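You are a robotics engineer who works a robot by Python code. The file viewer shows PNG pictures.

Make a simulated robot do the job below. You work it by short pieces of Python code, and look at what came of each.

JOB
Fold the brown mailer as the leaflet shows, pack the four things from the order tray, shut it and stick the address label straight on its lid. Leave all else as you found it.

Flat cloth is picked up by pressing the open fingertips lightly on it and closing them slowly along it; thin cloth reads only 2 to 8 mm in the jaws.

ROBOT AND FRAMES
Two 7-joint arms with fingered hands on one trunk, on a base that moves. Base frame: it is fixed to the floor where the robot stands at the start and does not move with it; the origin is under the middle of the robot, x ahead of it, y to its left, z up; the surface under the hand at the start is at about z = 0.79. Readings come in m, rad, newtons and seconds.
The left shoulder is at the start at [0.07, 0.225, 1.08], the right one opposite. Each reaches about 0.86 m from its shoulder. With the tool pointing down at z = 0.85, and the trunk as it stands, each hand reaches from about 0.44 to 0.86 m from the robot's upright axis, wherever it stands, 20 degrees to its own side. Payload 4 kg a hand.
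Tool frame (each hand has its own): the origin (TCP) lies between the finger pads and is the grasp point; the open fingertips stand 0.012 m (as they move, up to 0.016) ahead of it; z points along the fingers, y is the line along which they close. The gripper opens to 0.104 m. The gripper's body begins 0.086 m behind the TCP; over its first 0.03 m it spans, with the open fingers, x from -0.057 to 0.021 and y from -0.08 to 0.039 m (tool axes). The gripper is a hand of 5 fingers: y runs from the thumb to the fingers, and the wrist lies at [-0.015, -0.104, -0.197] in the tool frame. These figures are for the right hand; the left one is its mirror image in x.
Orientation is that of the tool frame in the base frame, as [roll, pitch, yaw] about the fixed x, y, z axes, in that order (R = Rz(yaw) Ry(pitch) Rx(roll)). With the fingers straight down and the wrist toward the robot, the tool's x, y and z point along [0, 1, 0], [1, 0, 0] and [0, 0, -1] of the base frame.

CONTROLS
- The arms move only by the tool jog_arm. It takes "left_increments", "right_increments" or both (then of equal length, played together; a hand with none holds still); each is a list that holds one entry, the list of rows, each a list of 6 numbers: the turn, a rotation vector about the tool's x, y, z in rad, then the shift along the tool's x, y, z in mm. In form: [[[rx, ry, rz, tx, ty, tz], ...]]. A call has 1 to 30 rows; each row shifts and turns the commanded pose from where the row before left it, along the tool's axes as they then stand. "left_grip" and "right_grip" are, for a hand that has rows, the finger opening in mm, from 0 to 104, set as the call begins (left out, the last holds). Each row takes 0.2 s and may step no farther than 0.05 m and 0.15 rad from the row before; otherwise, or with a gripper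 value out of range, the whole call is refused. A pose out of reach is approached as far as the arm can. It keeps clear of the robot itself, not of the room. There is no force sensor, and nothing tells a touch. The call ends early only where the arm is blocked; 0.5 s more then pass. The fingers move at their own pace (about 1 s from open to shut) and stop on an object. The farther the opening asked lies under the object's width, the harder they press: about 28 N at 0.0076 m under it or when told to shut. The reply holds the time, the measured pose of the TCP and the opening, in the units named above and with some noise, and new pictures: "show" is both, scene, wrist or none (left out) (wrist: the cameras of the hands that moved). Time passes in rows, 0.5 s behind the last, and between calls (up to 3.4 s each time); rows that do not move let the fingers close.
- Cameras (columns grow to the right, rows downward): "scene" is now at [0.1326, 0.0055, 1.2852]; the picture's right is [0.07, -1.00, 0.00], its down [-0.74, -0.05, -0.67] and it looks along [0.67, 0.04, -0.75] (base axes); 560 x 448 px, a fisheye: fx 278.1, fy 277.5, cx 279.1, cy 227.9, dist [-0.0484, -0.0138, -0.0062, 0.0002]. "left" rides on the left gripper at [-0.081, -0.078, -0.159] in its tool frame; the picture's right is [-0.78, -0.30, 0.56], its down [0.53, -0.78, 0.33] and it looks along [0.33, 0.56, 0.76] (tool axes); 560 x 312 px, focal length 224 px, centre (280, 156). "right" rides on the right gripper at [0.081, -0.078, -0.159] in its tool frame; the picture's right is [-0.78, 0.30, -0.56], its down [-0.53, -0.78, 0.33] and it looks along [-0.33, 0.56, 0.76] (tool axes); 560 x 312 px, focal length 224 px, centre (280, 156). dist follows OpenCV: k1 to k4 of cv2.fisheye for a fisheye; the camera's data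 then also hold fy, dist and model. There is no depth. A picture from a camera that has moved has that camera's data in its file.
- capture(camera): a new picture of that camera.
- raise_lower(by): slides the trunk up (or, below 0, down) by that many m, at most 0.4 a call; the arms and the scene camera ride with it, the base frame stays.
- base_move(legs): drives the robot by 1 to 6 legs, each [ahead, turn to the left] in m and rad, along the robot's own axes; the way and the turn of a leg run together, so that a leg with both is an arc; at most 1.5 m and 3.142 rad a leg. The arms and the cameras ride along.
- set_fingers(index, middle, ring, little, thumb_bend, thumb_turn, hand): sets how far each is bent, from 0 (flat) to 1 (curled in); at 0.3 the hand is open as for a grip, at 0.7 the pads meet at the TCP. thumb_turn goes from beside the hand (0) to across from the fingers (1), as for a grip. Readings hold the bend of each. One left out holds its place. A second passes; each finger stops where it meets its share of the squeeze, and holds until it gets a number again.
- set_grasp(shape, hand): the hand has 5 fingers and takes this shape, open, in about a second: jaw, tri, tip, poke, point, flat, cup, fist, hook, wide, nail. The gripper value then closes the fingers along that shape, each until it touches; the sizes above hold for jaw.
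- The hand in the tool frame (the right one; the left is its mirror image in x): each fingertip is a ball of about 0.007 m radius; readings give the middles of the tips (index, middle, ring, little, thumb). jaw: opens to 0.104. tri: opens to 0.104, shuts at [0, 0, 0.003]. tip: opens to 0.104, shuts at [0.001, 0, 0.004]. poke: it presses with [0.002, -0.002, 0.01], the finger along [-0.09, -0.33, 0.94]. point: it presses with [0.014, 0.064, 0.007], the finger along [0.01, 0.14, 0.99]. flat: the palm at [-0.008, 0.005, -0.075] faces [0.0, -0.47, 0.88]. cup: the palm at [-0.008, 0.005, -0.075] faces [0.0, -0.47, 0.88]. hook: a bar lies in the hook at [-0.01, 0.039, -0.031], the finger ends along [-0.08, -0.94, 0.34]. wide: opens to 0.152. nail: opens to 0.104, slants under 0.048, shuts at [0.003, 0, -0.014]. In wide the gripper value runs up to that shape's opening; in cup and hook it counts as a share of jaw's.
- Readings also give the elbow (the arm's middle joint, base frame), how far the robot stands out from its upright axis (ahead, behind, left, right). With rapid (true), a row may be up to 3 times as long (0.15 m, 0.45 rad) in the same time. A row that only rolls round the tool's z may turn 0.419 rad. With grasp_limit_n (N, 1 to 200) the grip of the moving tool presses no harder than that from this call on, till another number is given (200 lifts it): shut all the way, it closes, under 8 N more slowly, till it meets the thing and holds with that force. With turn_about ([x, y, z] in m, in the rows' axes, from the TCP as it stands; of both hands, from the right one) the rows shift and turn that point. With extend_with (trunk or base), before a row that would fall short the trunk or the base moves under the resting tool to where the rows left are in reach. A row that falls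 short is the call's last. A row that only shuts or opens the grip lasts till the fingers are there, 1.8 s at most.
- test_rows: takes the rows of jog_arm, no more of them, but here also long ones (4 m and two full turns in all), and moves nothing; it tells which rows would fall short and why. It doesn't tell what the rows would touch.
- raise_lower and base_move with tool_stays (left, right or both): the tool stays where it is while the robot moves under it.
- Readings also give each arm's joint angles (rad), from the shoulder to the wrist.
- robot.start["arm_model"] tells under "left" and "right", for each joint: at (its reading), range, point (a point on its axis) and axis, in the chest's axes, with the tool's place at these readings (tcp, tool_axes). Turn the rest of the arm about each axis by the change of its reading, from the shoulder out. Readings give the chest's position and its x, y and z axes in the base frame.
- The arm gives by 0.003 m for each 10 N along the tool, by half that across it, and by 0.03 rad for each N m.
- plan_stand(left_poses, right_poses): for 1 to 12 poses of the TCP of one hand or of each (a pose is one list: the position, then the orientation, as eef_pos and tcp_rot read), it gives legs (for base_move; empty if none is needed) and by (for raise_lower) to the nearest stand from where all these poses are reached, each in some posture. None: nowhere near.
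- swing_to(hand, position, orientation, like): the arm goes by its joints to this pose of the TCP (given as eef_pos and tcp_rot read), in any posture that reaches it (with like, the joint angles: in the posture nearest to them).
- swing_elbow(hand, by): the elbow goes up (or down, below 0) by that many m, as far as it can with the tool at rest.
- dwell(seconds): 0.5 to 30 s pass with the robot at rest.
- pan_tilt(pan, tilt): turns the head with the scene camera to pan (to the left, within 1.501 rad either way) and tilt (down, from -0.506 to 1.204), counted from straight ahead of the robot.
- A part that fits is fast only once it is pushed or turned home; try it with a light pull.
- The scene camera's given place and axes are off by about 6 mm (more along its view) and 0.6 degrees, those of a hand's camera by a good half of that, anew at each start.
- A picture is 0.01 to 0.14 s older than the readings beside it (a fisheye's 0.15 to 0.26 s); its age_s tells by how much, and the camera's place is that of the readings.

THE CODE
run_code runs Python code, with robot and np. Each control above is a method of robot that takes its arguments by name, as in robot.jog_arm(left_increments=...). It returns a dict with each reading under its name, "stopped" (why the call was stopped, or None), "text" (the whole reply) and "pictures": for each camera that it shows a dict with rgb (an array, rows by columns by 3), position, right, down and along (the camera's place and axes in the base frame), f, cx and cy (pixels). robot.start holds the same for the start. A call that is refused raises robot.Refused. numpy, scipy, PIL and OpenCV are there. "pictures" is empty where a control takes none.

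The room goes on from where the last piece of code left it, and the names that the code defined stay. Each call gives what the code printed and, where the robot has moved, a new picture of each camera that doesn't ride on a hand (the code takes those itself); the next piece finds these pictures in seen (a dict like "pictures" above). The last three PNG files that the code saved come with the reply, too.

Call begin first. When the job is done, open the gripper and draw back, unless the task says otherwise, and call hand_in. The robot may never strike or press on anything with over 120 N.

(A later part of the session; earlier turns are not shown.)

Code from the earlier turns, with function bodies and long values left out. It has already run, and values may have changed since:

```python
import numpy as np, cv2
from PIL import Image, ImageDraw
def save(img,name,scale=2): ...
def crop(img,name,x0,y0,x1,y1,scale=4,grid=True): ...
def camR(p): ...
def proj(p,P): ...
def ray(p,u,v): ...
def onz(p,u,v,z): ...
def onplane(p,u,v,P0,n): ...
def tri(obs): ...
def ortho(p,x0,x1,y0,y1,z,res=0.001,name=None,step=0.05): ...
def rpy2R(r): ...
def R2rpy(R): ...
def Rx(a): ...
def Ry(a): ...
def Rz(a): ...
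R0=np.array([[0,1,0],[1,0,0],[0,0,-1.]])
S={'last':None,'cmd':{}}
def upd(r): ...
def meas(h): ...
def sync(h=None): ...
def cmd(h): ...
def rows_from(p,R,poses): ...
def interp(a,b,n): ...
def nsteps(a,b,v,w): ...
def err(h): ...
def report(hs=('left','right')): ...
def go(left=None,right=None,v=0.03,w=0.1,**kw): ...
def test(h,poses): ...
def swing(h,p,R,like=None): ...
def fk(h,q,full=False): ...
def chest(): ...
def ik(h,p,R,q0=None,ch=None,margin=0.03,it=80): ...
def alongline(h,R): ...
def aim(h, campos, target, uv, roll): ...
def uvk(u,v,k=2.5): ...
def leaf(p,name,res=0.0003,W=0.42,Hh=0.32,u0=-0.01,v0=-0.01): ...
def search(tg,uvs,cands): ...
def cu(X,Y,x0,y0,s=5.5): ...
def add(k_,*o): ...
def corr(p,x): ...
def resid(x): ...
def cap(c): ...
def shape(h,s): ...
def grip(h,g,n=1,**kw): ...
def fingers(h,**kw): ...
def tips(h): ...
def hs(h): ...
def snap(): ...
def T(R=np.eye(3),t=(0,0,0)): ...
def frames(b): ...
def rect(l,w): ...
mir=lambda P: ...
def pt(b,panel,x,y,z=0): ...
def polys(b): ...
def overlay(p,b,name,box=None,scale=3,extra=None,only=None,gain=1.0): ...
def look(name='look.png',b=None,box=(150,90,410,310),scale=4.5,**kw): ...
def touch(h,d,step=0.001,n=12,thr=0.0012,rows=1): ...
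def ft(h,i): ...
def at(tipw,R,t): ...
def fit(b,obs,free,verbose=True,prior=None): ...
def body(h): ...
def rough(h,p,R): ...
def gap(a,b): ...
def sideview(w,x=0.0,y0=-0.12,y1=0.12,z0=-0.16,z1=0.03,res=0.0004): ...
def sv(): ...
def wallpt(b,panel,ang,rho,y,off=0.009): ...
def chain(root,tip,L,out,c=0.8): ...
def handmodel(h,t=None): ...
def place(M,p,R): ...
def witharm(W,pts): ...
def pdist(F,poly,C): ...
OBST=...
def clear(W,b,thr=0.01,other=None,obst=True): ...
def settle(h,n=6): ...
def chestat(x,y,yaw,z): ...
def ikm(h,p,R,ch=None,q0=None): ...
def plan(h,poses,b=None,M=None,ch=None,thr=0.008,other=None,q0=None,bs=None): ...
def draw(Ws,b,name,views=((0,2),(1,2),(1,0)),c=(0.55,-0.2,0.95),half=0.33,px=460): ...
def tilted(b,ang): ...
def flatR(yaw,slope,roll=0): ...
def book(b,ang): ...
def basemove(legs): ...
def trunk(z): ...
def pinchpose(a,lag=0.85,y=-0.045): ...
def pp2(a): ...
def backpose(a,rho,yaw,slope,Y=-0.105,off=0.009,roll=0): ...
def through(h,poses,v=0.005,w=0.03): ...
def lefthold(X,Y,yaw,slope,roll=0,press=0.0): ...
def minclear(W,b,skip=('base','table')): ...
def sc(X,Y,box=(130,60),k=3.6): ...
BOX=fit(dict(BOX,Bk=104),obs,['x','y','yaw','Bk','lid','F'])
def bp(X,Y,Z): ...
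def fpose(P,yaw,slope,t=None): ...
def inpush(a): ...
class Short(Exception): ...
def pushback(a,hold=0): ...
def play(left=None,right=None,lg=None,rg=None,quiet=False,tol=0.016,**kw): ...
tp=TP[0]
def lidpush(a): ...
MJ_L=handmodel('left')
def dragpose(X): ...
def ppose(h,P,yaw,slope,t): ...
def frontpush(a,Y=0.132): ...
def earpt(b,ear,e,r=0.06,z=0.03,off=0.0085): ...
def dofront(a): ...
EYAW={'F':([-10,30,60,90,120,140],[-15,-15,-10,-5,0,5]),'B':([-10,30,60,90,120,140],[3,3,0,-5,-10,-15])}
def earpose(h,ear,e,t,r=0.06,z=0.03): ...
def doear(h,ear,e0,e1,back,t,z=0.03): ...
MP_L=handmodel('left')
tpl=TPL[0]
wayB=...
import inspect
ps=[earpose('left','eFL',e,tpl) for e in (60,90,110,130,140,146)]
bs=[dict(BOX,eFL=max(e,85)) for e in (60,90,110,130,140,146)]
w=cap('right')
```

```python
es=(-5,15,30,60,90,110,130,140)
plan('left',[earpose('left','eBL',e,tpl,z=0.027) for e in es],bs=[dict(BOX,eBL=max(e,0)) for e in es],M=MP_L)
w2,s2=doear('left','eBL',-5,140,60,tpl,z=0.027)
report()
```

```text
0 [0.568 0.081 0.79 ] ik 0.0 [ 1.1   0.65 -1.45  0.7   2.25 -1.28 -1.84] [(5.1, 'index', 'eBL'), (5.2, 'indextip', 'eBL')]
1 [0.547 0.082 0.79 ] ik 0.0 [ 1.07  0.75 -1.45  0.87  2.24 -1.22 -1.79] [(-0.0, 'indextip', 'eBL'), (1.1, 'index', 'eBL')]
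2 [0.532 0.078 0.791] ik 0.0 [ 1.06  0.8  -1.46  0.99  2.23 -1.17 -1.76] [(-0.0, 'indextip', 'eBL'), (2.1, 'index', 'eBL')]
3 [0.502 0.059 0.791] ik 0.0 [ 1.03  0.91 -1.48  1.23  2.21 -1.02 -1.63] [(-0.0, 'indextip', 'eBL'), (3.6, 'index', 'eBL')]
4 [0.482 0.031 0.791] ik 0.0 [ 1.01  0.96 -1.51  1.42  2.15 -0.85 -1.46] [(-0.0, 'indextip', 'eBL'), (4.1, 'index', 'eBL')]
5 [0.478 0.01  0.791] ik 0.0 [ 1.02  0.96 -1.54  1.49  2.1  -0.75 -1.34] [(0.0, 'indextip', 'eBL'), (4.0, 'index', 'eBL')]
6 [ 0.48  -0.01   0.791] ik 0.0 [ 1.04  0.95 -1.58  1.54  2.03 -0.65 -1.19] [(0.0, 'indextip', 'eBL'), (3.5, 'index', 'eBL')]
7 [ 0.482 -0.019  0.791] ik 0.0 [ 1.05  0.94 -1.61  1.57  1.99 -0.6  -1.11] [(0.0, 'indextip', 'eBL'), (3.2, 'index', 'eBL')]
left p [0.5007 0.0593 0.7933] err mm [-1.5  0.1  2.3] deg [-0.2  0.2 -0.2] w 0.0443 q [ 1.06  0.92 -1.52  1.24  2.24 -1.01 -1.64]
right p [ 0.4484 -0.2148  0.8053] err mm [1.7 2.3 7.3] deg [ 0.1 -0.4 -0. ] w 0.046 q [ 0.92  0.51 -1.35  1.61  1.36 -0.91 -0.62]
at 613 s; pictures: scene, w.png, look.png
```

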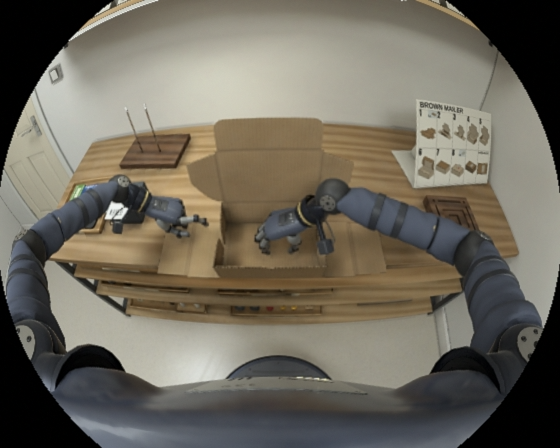

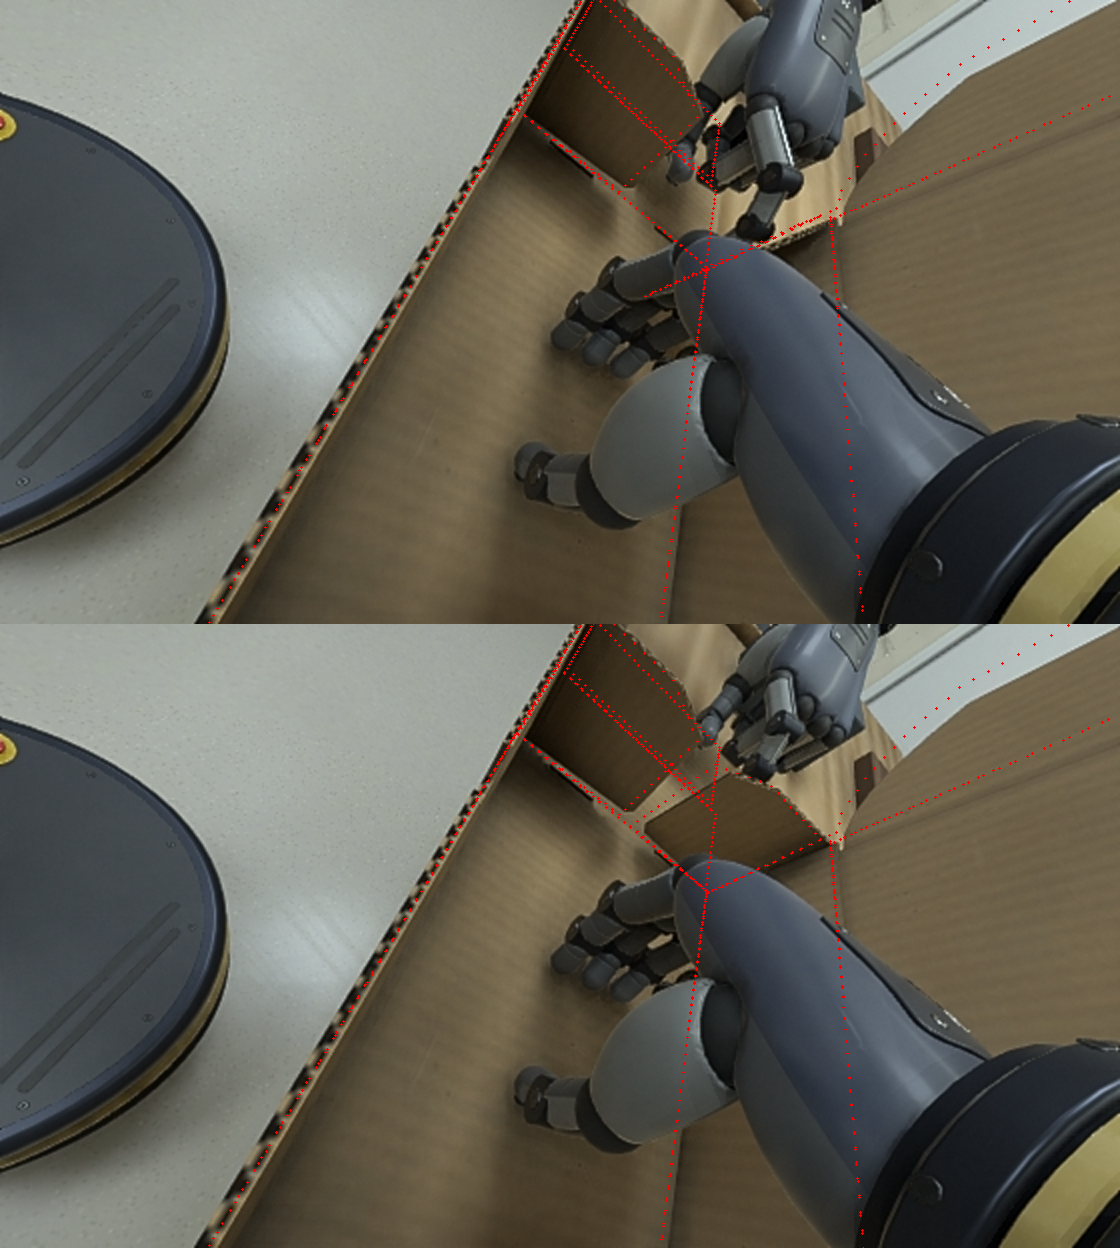

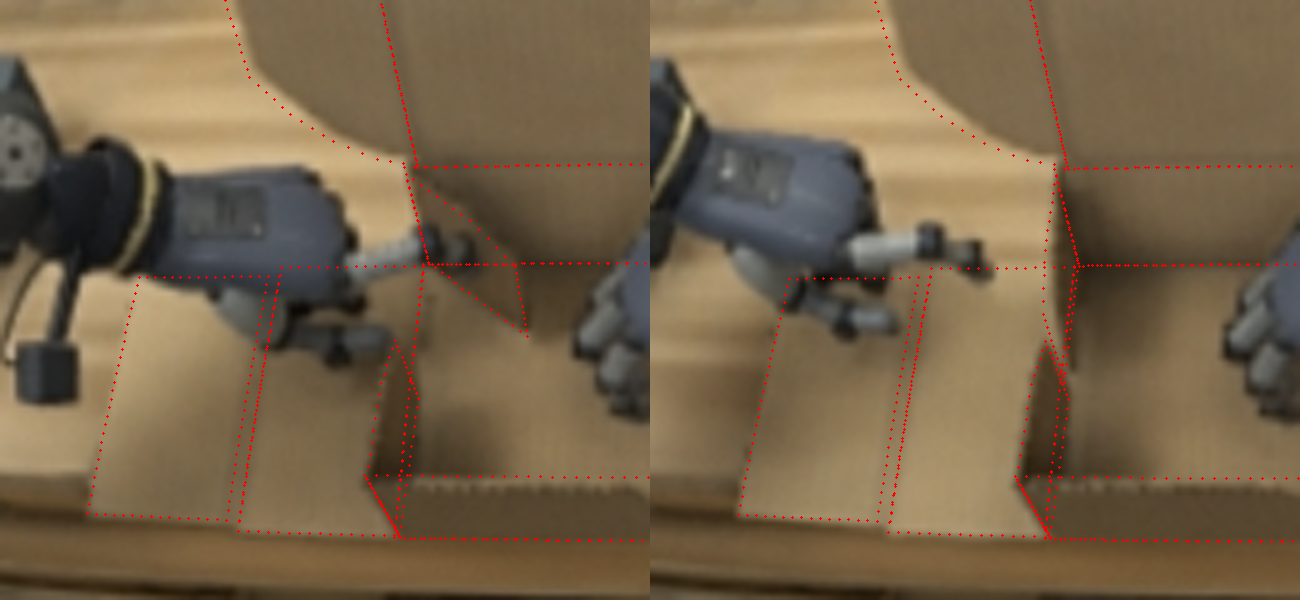

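```python
BOX['eBL']=92
go(left=(cmd('left')[0]+[0,0.05,0.02],cmd('left')[1]),v=0.015)
s=cap('scene')
overlay(s,BOX,'look.png',(150,105,400,290),4.8)
for Bk in (83,85,87):
    B=dict(BOX,Bk=Bk); print(Bk,[np.round(proj(s,pt(B,p_,x,y))[0],1) for p_,x,y in (('Bk',0.083,0.128),('lid',0.158,0.118),('tuck',0.076,0.0))])
```

```text
left p [0.5002 0.11   0.8128] err mm [-2.   0.8  1.8] deg [-0.2  0.1 -0. ] w 0.0443 q [ 1.09  0.98 -1.52  1.18  2.29 -1.12 -1.71]
83 [array([219.7, 200.8]), array([214.5, 147.9]), array([267.7, 114.9])]
85 [array([219.5, 201.6]), array([213.8, 150. ]), array([267.6, 117.2])]
87 [array([219.4, 202.4]), array([213.2, 152.3]), array([267.4, 119.9])]
at 615 s; pictures: scene, look.png
```

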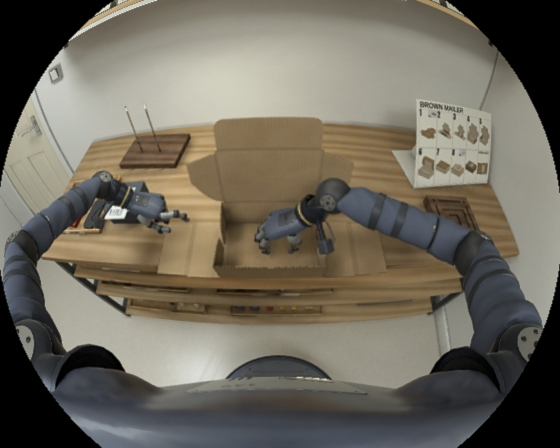

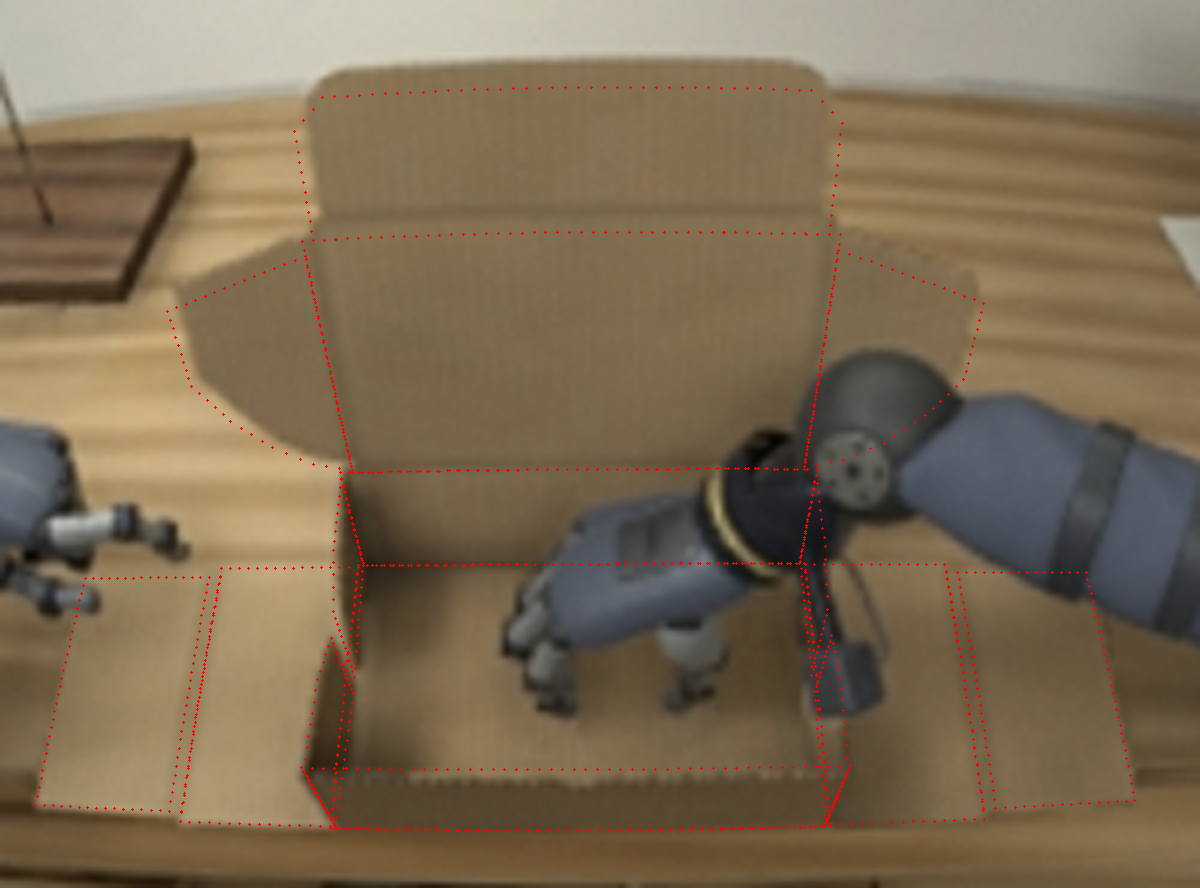

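```python
BOX.update(Bk=85,F=85)
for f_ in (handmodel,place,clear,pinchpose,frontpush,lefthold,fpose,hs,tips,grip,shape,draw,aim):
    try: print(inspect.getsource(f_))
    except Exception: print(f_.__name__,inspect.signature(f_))
print(type(MJ_L), MJ_L if len(str(MJ_L))<2500 else str(MJ_L)[:2500])
print(OBST)
print(tips('right'), tips('left'))
```

```text
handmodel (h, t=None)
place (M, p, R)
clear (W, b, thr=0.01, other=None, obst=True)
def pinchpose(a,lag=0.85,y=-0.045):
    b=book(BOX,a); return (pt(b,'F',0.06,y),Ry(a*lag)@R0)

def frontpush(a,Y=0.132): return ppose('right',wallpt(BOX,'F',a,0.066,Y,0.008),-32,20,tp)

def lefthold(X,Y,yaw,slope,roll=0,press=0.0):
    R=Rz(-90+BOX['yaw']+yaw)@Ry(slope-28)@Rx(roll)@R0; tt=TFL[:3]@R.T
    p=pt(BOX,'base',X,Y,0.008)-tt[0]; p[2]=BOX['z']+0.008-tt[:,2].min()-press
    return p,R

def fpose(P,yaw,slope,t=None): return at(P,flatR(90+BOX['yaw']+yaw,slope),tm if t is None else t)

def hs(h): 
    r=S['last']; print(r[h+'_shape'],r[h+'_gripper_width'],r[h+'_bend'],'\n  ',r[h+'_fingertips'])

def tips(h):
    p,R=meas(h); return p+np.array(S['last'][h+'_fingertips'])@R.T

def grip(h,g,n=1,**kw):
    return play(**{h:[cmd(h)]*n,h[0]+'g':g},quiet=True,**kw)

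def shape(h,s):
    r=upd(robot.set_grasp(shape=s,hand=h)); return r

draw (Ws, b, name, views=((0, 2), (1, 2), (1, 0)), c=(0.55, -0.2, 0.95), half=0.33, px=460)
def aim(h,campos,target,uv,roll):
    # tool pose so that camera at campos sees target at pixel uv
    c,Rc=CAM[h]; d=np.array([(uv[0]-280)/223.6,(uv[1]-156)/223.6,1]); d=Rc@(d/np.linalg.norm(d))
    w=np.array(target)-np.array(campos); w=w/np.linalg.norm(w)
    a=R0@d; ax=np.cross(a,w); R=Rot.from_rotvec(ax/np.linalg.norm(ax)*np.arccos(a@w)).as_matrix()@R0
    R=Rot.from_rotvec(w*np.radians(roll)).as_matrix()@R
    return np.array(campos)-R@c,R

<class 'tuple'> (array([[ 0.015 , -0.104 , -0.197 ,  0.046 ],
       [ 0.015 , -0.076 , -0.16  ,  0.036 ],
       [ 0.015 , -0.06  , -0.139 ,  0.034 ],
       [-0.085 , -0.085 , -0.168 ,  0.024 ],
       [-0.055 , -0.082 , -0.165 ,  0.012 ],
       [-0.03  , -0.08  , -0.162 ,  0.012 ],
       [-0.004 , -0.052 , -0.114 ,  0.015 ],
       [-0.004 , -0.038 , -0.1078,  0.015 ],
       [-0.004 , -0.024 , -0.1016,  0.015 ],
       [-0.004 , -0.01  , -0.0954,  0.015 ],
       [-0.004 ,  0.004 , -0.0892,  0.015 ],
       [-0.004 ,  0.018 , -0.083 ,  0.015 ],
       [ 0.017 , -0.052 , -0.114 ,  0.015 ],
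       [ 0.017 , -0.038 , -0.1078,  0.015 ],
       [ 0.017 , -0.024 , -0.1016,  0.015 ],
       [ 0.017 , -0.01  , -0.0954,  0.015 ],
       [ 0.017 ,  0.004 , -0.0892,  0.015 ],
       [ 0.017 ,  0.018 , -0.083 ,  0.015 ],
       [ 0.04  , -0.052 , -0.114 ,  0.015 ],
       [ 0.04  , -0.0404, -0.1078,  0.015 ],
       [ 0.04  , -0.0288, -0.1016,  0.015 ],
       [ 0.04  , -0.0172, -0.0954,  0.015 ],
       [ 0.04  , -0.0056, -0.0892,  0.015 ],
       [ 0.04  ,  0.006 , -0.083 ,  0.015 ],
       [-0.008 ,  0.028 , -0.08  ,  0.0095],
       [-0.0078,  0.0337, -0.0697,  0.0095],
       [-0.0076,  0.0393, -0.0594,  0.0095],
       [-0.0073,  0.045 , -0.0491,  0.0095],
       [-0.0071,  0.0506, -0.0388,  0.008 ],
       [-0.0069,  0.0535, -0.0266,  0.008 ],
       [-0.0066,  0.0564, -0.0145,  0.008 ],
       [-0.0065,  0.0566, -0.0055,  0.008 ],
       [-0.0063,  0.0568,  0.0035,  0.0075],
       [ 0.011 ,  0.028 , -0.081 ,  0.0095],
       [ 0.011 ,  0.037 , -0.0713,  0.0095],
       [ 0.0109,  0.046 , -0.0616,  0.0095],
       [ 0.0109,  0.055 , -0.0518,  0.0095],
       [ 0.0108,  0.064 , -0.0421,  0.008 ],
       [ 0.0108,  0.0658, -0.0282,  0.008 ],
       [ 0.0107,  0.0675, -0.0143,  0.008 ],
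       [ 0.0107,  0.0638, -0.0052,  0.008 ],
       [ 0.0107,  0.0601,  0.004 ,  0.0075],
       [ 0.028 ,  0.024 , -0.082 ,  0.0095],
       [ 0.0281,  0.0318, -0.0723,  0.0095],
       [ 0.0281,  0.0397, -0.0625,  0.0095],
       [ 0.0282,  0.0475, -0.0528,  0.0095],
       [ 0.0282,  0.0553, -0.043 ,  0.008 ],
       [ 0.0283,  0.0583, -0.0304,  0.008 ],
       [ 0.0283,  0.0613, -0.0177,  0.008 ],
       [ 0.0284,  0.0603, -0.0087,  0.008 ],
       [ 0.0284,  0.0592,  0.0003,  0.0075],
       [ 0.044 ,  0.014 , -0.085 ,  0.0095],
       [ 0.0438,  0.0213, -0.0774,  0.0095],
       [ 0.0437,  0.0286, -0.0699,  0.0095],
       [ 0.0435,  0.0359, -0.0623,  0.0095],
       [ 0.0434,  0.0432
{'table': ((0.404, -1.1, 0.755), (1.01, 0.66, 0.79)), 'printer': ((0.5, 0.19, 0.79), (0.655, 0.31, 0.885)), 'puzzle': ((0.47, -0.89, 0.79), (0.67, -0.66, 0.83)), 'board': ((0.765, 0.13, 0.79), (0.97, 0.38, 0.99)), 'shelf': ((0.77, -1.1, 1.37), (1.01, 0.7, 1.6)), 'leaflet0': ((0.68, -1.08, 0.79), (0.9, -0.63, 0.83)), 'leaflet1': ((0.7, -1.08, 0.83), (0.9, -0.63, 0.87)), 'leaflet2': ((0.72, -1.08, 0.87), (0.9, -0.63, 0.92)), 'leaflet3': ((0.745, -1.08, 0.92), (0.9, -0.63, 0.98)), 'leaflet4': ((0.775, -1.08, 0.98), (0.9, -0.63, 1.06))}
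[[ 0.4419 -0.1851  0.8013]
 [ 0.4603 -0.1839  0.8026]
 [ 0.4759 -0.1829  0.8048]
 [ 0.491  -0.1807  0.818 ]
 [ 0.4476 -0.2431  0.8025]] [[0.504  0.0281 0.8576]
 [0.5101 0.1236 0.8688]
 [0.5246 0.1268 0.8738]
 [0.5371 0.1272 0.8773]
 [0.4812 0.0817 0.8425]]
at 615 s; pictures: none, as the robot has not moved
```

```python
pr,Rr=cmd('right')
ps=[(pr+[0,0,0.016],Rr),(pr+[0.004,-0.024,0.016],Rr),(pr+[0.004,-0.024,-0.001],Rr)]
plan('right',ps,thr=0.012)
play(right=through('right',ps,v=0.006))
RT=Ry(-15)@R0
pl,Rl=cmd('left')
ps=[(pl+[-0.02,-0.01,0.06],Rl),(np.array([0.385,0.08,0.87]),RT)]
plan('left',ps,M=MP_L); test('left',ps)
```

```text
0 [ 0.447 -0.217  0.814] ik 0.0 [ 0.93  0.53 -1.35  1.64  1.37 -0.93 -0.6 ] []
1 [ 0.451 -0.241  0.814] ik 0.0 [ 0.93  0.58 -1.33  1.65  1.41 -0.93 -0.66] []
2 [ 0.451 -0.241  0.797] ik 0.0 [ 0.9   0.57 -1.34  1.61  1.41 -0.91 -0.69] [(-4.5, 'indextip', 'table'), (-3.7, 'thumbtip', 'table'), (-3.4, 'middletip', 'table'), (-1.3, 'ringtip', 'table'), (1.9, 'middle', 'table'), (2.5, 'index', 'table'), (3.5, 'thumb', 'table')]
right p [ 0.4516 -0.2397  0.8044] err mm [0.9 1.4 7.4] deg [ 0.1 -0.5 -0.1] w 0.0494 q [ 0.92  0.57 -1.35  1.62  1.4  -0.91 -0.68]
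0 [0.482 0.099 0.871] ik 0.0 [ 1.18  1.1  -1.52  1.41  2.24 -1.11 -1.56] []
1 [0.385 0.08  0.87 ] ik 0.0 [ 0.79  1.44 -1.61  2.4  -0.18 -0.98  1.68] []
at 617 s; pictures: scene
```

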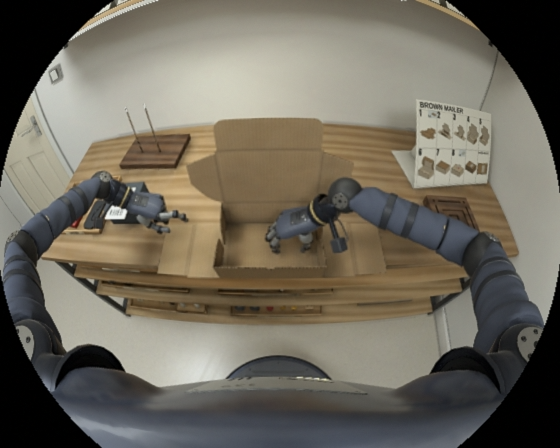

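```python
def RTy(y): return Rz(y)@Ry(-15)@R0
ps=[(pl+[-0.02,-0.01,0.05],Rl),(np.array([0.38,0.07,0.845]),RTy(-30))]
plan('left',ps,M=MP_L); print(test('left',ps))
play(left=through('left',ps,v=0.02,w=0.1))
shape('left','nail'); grip('left',36,2)
fingers('left',index=0,middle=0,ring=0,little=0); settle('left'); hs('left')
MN_L=handmodel('left'); tn=np.array(S['last']['left_fingertips'][4]); print(tn)
look(box=(100,150,300,320),scale=5,b=BOX)
```

```text
0 [0.482 0.099 0.861] ik 0.0 [ 1.16  1.09 -1.53  1.39  2.25 -1.1  -1.57] []
1 [0.38  0.07  0.845] ik 0.0 [ 1.16  1.5  -1.99  2.21  2.82  0.31 -1.62] []
every row is in reach
left fingertips at the last pose, as now bent (base frame): [[0.443, 0.036, 0.903], [0.365, 0.089, 0.9], [0.368, 0.105, 0.905], [0.374, 0.115, 0.908], [0.389, 0.043, 0.881]]
left p [0.3776 0.07   0.8482] err mm [-2.4  0.   3.2] deg [ 0.3  0.2 -0.4] w 0.0443 q [ 0.44  1.52 -1.24  2.22 -0.18 -0.29  1.35]
fingers 0.1079 [0.0, 0.03, 0.04, 0.01, 0.41, 1.0] 
   [[-0.0122, 0.0957, -0.0258], [0.0114, 0.1015, -0.0159], [0.0317, 0.0938, -0.021], [0.0536, 0.0746, -0.0357], [-0.0017, -0.0261, -0.0144]]
[-0.0017 -0.0261 -0.0144]
at 629 s; pictures: scene, look.png
```

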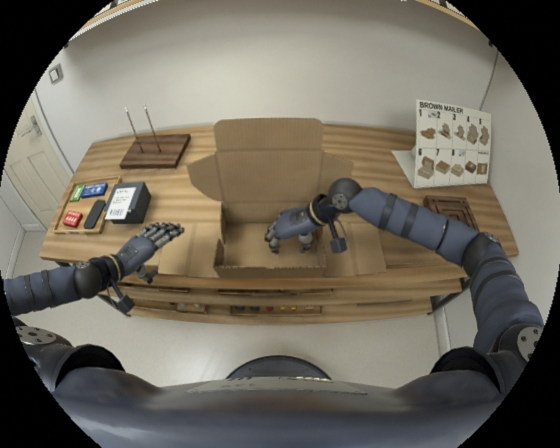

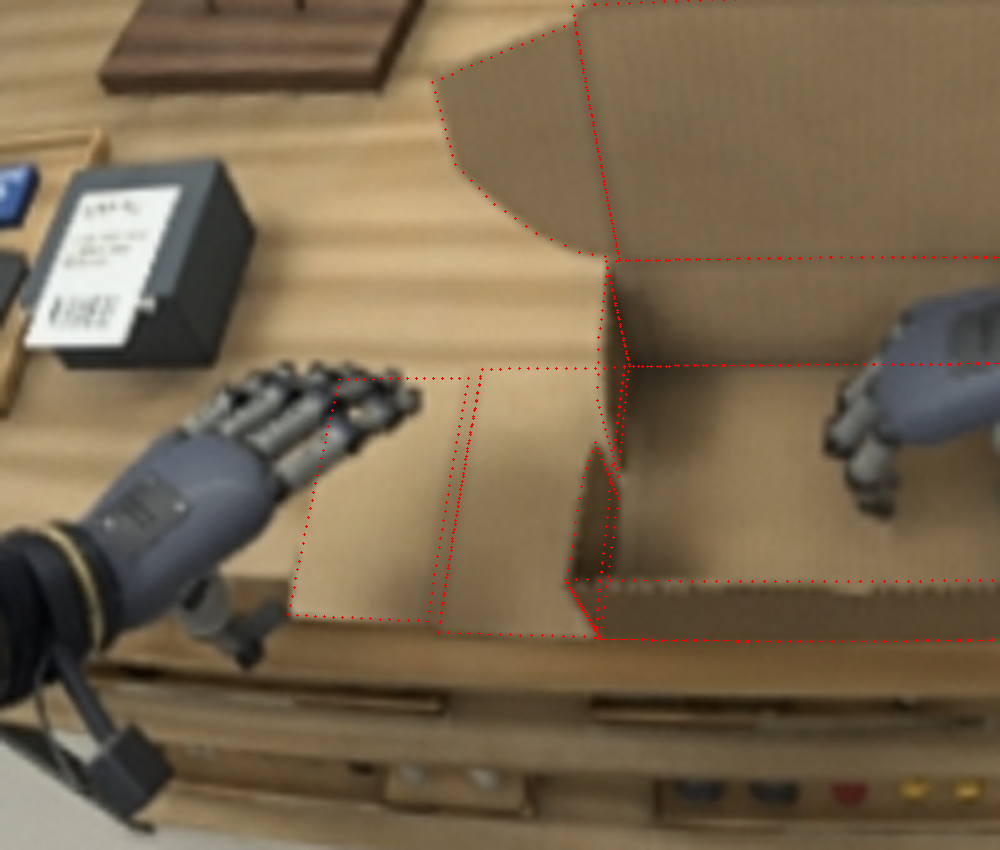

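```python
def sidept(sg,th,rho,X,off=0.0085):
    a=np.radians(th); return bp(X,sg*(0.128+rho*np.cos(a)+off*np.sin(a)),rho*np.sin(a)-off*np.cos(a))
def liftpose(sg,th,t,rho=0.14,X=-0.056): return at(sidept(sg,th,rho,X),RTy(-sg*np.interp(th,[0,30,90],[30,30,55])),t)
y0=sidept(1,0,0.14,-0.065)[1]; print(y0, sidept(1,0,0.14,-0.065))
pre=[at([0.366,y0+0.01,0.81],RTy(-30),tn),at([0.366,y0+0.01,0.778],RTy(-30),tn),at([0.393,y0,0.778],RTy(-30),tn)]
plan('left',pre,M=MN_L)
ths=[10,20,40,60,80,95]
plan('left',[liftpose(1,a,tn) for a in ths],bs=[dict(BOX,sL=min(a,90),iL=max(0,a-90)*2) for a in ths],M=MN_L,other=place(handmodel('right'),*meas('right')) if False else None)
play(left=through('left',pre,v=0.008))
print(tips('left')[4])
w=cap('left'); overlay(w,BOX,'w.png',scale=2)
look(box=(100,150,300,320),scale=5,b=BOX)
```

```text
0.07542257057380357 [0.3912 0.0754 0.783 ]
0 [0.392 0.072 0.803] ik 0.0 [ 0.39  1.4  -1.24  2.07 -0.32 -0.27  1.44] []
1 [0.392 0.072 0.771] ik 0.0 [ 0.3   1.32 -1.19  1.98 -0.47 -0.25  1.54] []
2 [0.419 0.062 0.771] ik 0.0 [ 0.47  1.27 -1.3   1.94 -0.29 -0.25  1.39] [(3.0, 'thumbtip', 'table')]
0 [0.426 0.062 0.8  ] ik 0.0 [ 0.48  1.31 -1.24  2.   -0.01 -0.27  1.15] [(-4.9, 'thumb', 'iL'), (-0.5, 'thumbtip', 'iL')]
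1 [0.426 0.057 0.824] ik 0.0 [ 0.56  1.35 -1.29  2.07  0.08 -0.31  1.09] [(-4.6, 'thumb', 'iL'), (-0.5, 'thumbtip', 'iL')]
2 [0.425 0.033 0.868] ik 0.0 [ 0.78  1.38 -1.41  2.17  0.38 -0.35  0.85] [(-2.3, 'thumb', 'iL'), (-0.5, 'thumbtip', 'iL')]
3 [ 0.423 -0.005  0.901] ik 0.0 [ 0.99  1.35 -1.52  2.22  0.72 -0.38  0.52] [(-0.5, 'thumbtip', 'iL'), (1.6, 'thumb', 'iL')]
4 [ 0.421 -0.053  0.921] ik 0.0 [ 1.11  1.25 -1.56  2.24  0.92 -0.44  0.34] [(-0.5, 'thumbtip', 'iL'), (3.5, 'thumb', 'iL')]
5 [ 0.419 -0.091  0.925] ik 0.0 [ 1.13  1.14 -1.55  2.23  0.91 -0.5   0.34] [(-3.4, 'thumbtip', 'iL'), (1.5, 'thumb', 'iL')]
left p [0.4162 0.0628 0.7714] err mm [-2.7  0.4  0.6] deg [0.3 0.1 0.1] w 0.1089 q [ 0.43  1.27 -1.27  1.95 -0.26 -0.26  1.36]
[0.3891 0.0767 0.7789]
at 632 s; pictures: scene, w.png, look.png
```

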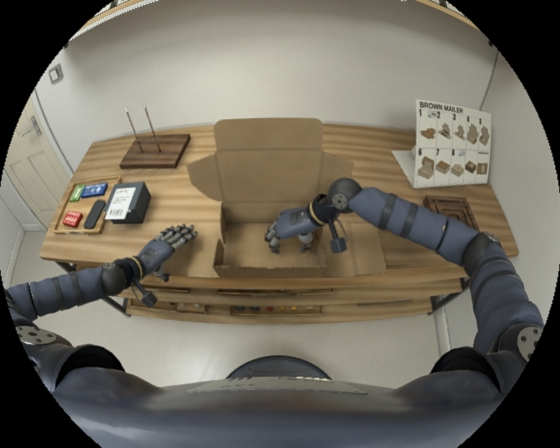

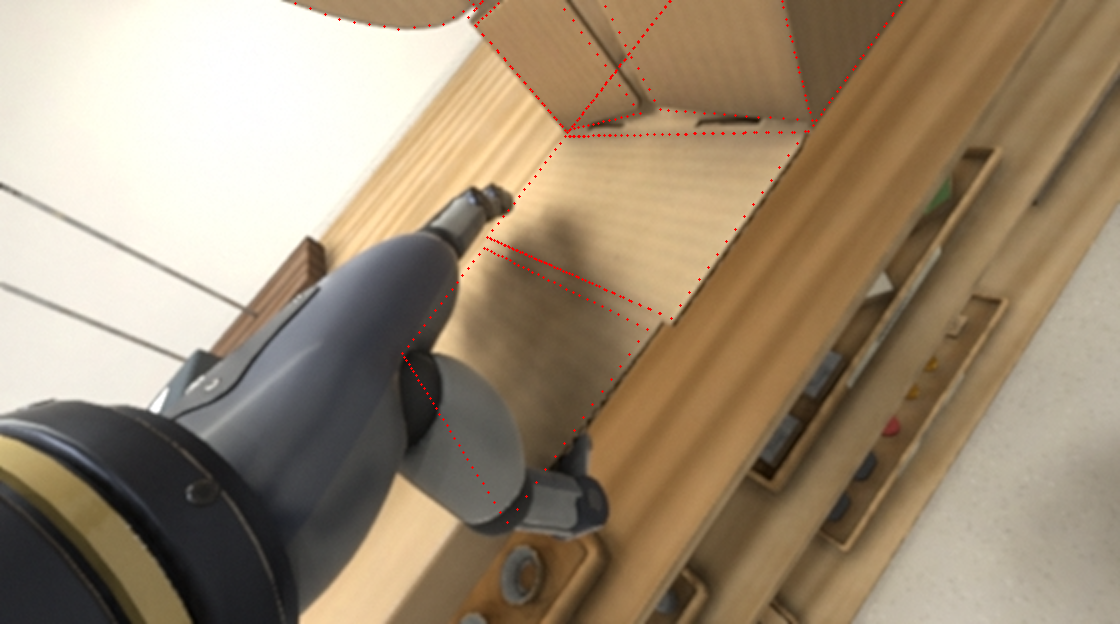

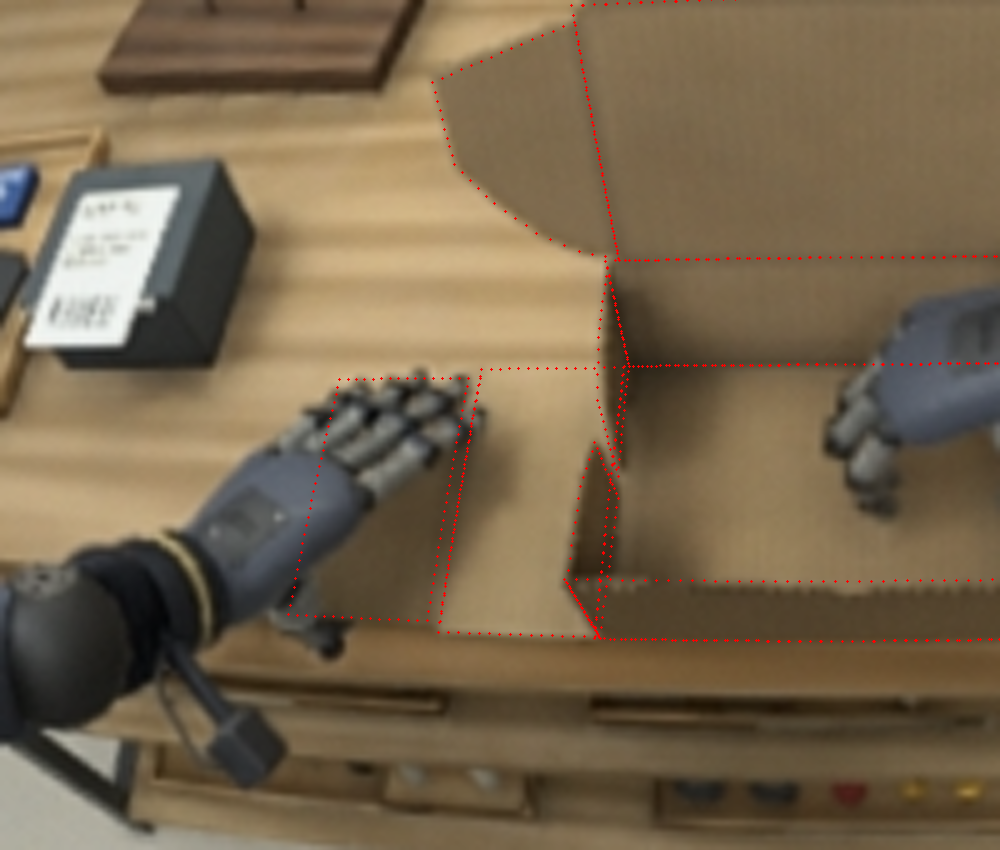

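```python
ps=[at([0.395,y0,0.778],RTy(-30),tn),at([0.395,y0,0.80],RTy(-30),tn)]+[liftpose(1,a,tn) for a in (12,20,30,38,45)]
play(left=through('left',ps,v=0.006))
B=dict(BOX,sL=40,iL=12)
w=cap('left'); overlay(w,B,'w.png',scale=2)
look(box=(100,150,300,320),scale=5,b=B)
```

```text
left p [0.4242 0.0244 0.8797] err mm [-0.6 -0.4  2.4] deg [ 0.1  0.1 -0.1] w 0.1089 q [ 0.9   1.39 -1.51  2.19  0.47 -0.34  0.77]
at 638 s; pictures: scene, w.png, look.png
```

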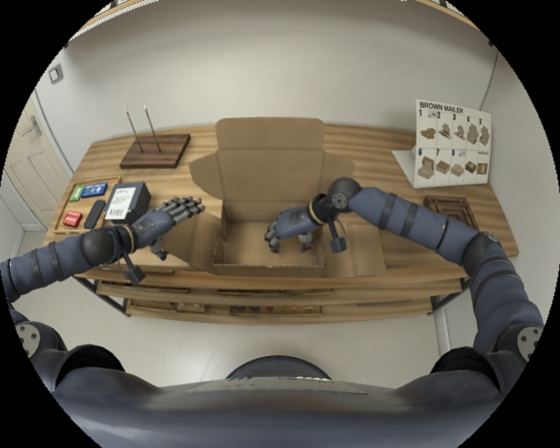

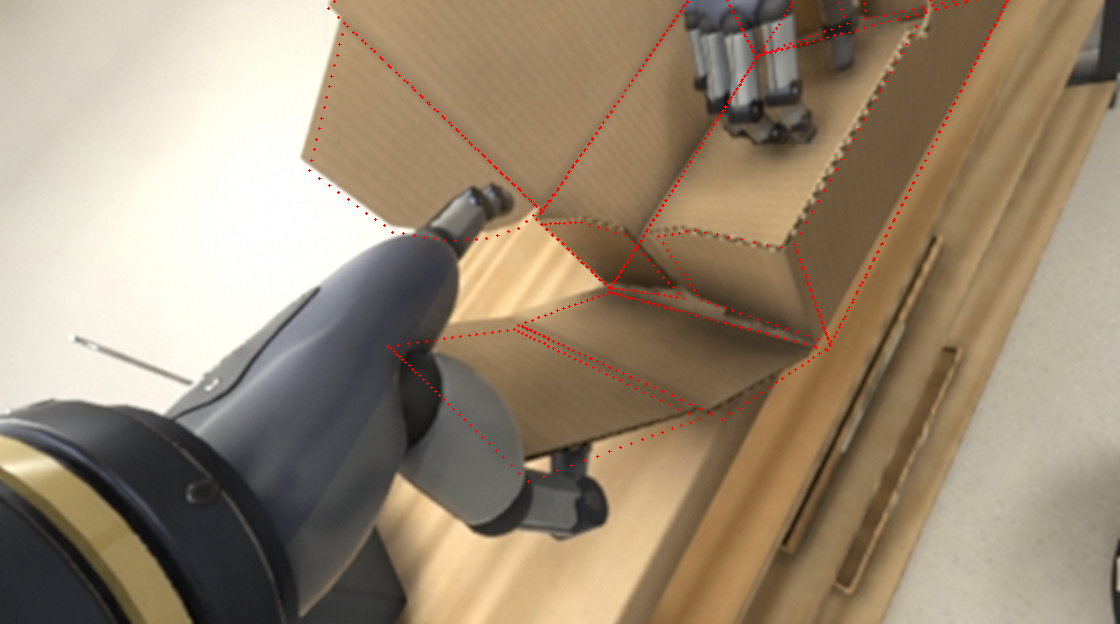

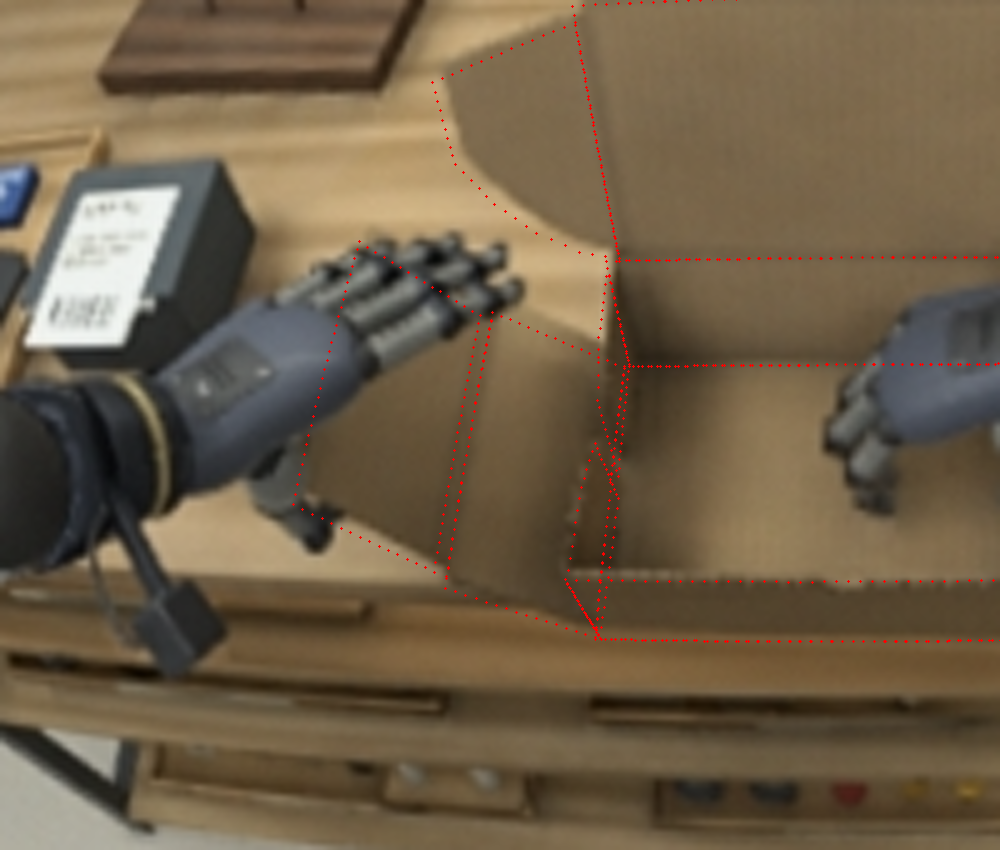

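```python
ps=[liftpose(1,a,tn,X=-0.054) for a in (52,60,68,76,84,92,100)]
play(left=through('left',ps,v=0.005))
B=dict(BOX,sL=88,iL=25)
w=cap('left'); w2=cap('right'); Image.fromarray(np.vstack([overlay(w,B,None,scale=2),overlay(w2,B,None,scale=2)])).save('w.png')
look(box=(150,110,400,300),scale=4.8,b=B); report()
```

```text
left p [ 0.4182 -0.1018  0.9247] err mm [-3.3  1.3  1. ] deg [ 0.2 -0.3 -0.1] w 0.1095 q [ 1.22  1.11 -1.66  2.24  0.83 -0.49  0.46]
left p [ 0.4182 -0.1018  0.9247] err mm [-3.3  1.3  1. ] deg [ 0.2 -0.3 -0.1] w 0.1095 q [ 1.22  1.11 -1.66  2.24  0.83 -0.49  0.46]
right p [ 0.4526 -0.2398  0.8054] err mm [1.9 1.3 8.4] deg [-0.  -0.4  0.1] w 0.0495 q [ 0.92  0.57 -1.35  1.63  1.4  -0.91 -0.67]
at 645 s; pictures: scene, w.png, look.png
```

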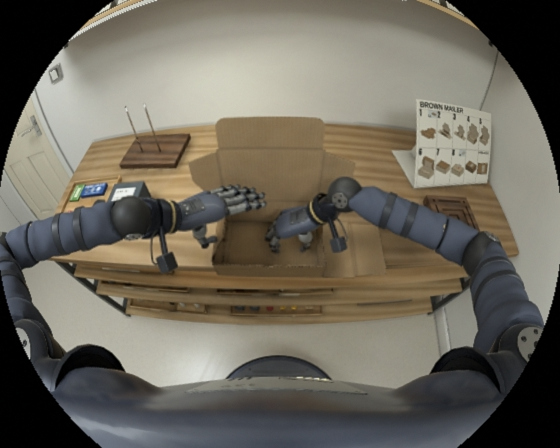

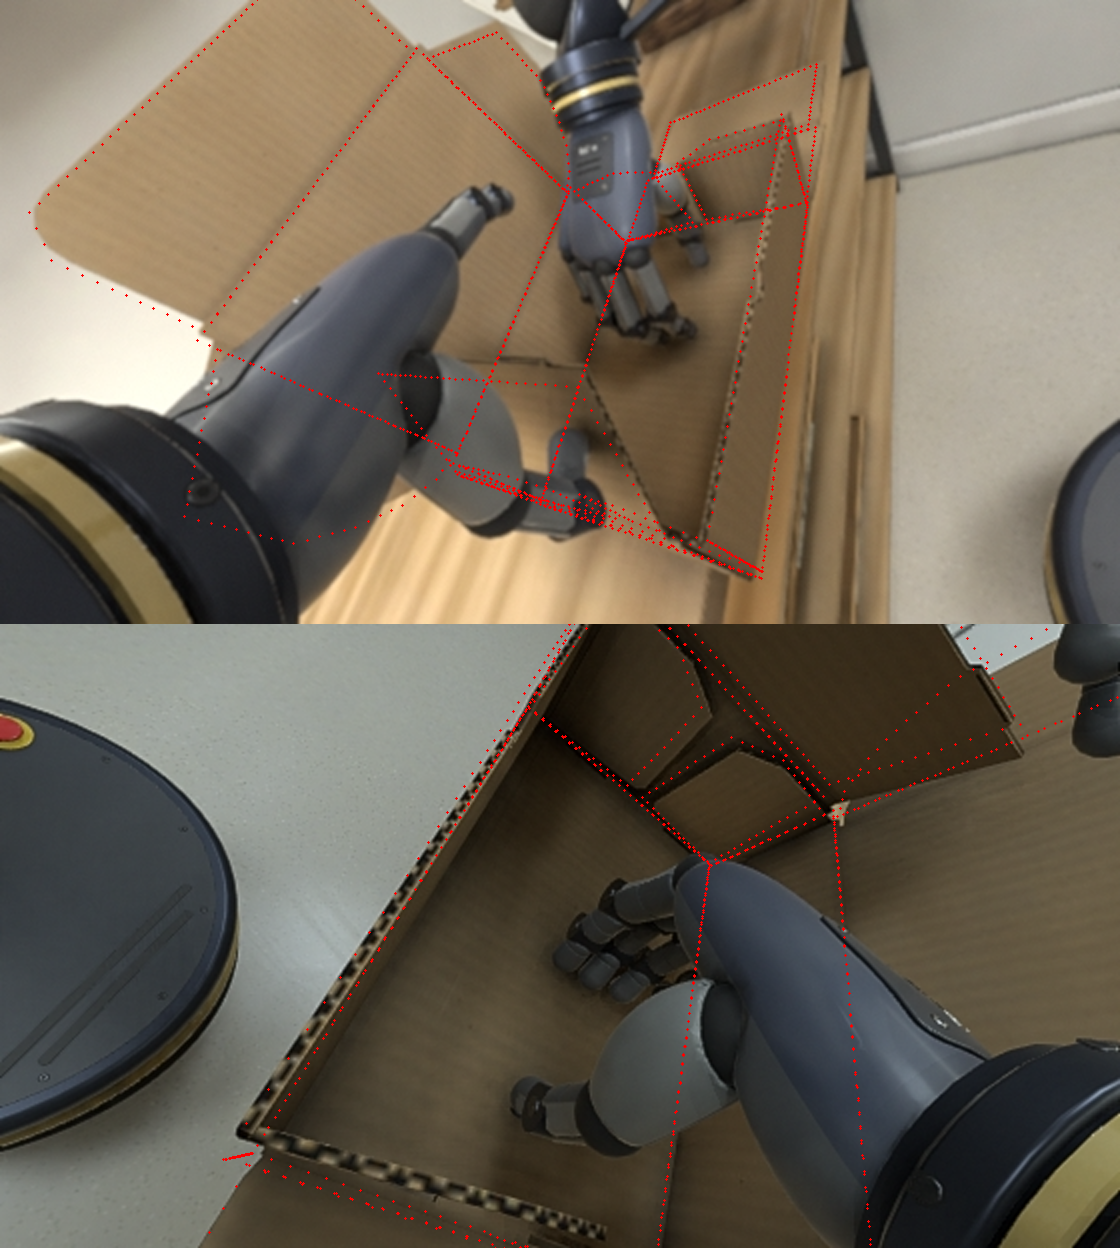

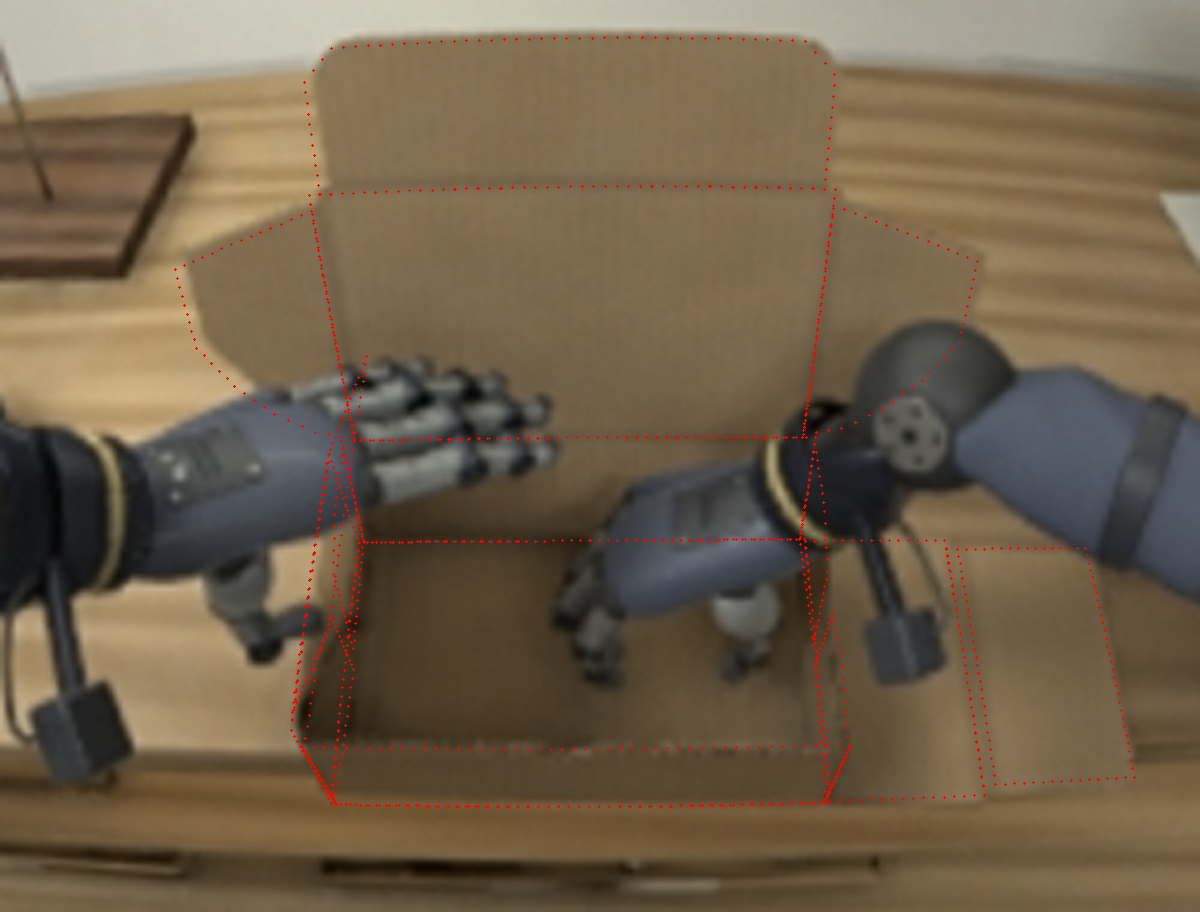

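```python
def flapUH(i,r,off=0.0085,s=90):
    a=np.radians(s-90); b=np.radians(s-90+i/2); c=np.radians(s-90+i)
    hx=0.083*np.sin(a)+0.007*np.sin(b); hz=0.083*np.cos(a)+0.007*np.cos(b)
    return np.array([hx+r*np.sin(c)-off*np.cos(c),hz+r*np.cos(c)+off*np.sin(c)])
def uh(sg,X,UH): return bp(X,sg*(0.128-UH[0]),UH[1])
ps=[at(uh(1,-0.054,flapUH(i,0.056)),RTy(-55),tn) for i in (30,40,50,60,68)]
plan('left',ps,bs=[dict(BOX,sL=90,iL=i) for i in (30,40,50,60,68)],M=MN_L)
play(left=through('left',ps,v=0.005))
w2=cap('right'); a_=overlay(w2,dict(BOX,sL=90,iL=70),None,scale=2)
ps=ps[::-1][1:]+[liftpose(1,a,tn,X=-0.054) for a in (95,85,75,65,55,45)]
play(left=through('left',ps,v=0.008))
B=dict(BOX,sL=60,iL=35)
w2=cap('right'); w=cap('left'); Image.fromarray(np.vstack([a_,overlay(w,B,None,scale=2)])).save('w.png')
look(box=(150,110,400,300),scale=4.8,b=B); report()
```

```text
0 [ 0.422 -0.11   0.927] ik 0.0 [ 1.22  1.09 -1.65  2.23  0.82 -0.51  0.47] [(-0.5, 'thumbtip', 'iL'), (3.9, 'thumb', 'iL')]
1 [ 0.422 -0.119  0.922] ik 0.0 [ 1.19  1.05 -1.63  2.22  0.78 -0.52  0.51] [(-0.5, 'thumbtip', 'iL'), (3.4, 'thumb', 'iL')]
2 [ 0.422 -0.128  0.916] ik 0.0 [ 1.16  1.02 -1.62  2.21  0.73 -0.54  0.54] [(-0.5, 'thumbtip', 'iL'), (2.7, 'thumb', 'iL')]
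3 [ 0.422 -0.135  0.909] ik 0.0 [ 1.14  1.   -1.61  2.2   0.69 -0.55  0.57] [(-0.5, 'thumbtip', 'iL'), (2.0, 'thumb', 'iL')]
4 [ 0.422 -0.14   0.902] ik 0.0 [ 1.11  0.98 -1.61  2.19  0.66 -0.55  0.59] [(-0.5, 'thumbtip', 'iL'), (1.3, 'thumb', 'iL')]
left p [ 0.42   -0.1396  0.9023] err mm [-1.8  0.3  0.3] deg [ 0.2 -0.1 -0.1] w 0.1085 q [ 1.1   0.98 -1.6   2.2   0.65 -0.56  0.59]
left p [0.4231 0.0245 0.88  ] err mm [-3.7 -0.3  2.7] deg [ 0.2  0.2 -0.2] w 0.1082 q [ 0.93  1.39 -1.54  2.19  0.47 -0.35  0.77]
left p [0.4231 0.0245 0.88  ] err mm [-3.7 -0.3  2.7] deg [ 0.2  0.2 -0.2] w 0.1082 q [ 0.93  1.39 -1.54  2.19  0.47 -0.35  0.77]
right p [ 0.4521 -0.2393  0.8045] err mm [1.4 1.8 7.5] deg [-0.2 -0.4  0.1] w 0.0502 q [ 0.92  0.57 -1.35  1.63  1.4  -0.91 -0.67]
at 655 s; pictures: scene, w.png, look.png
```

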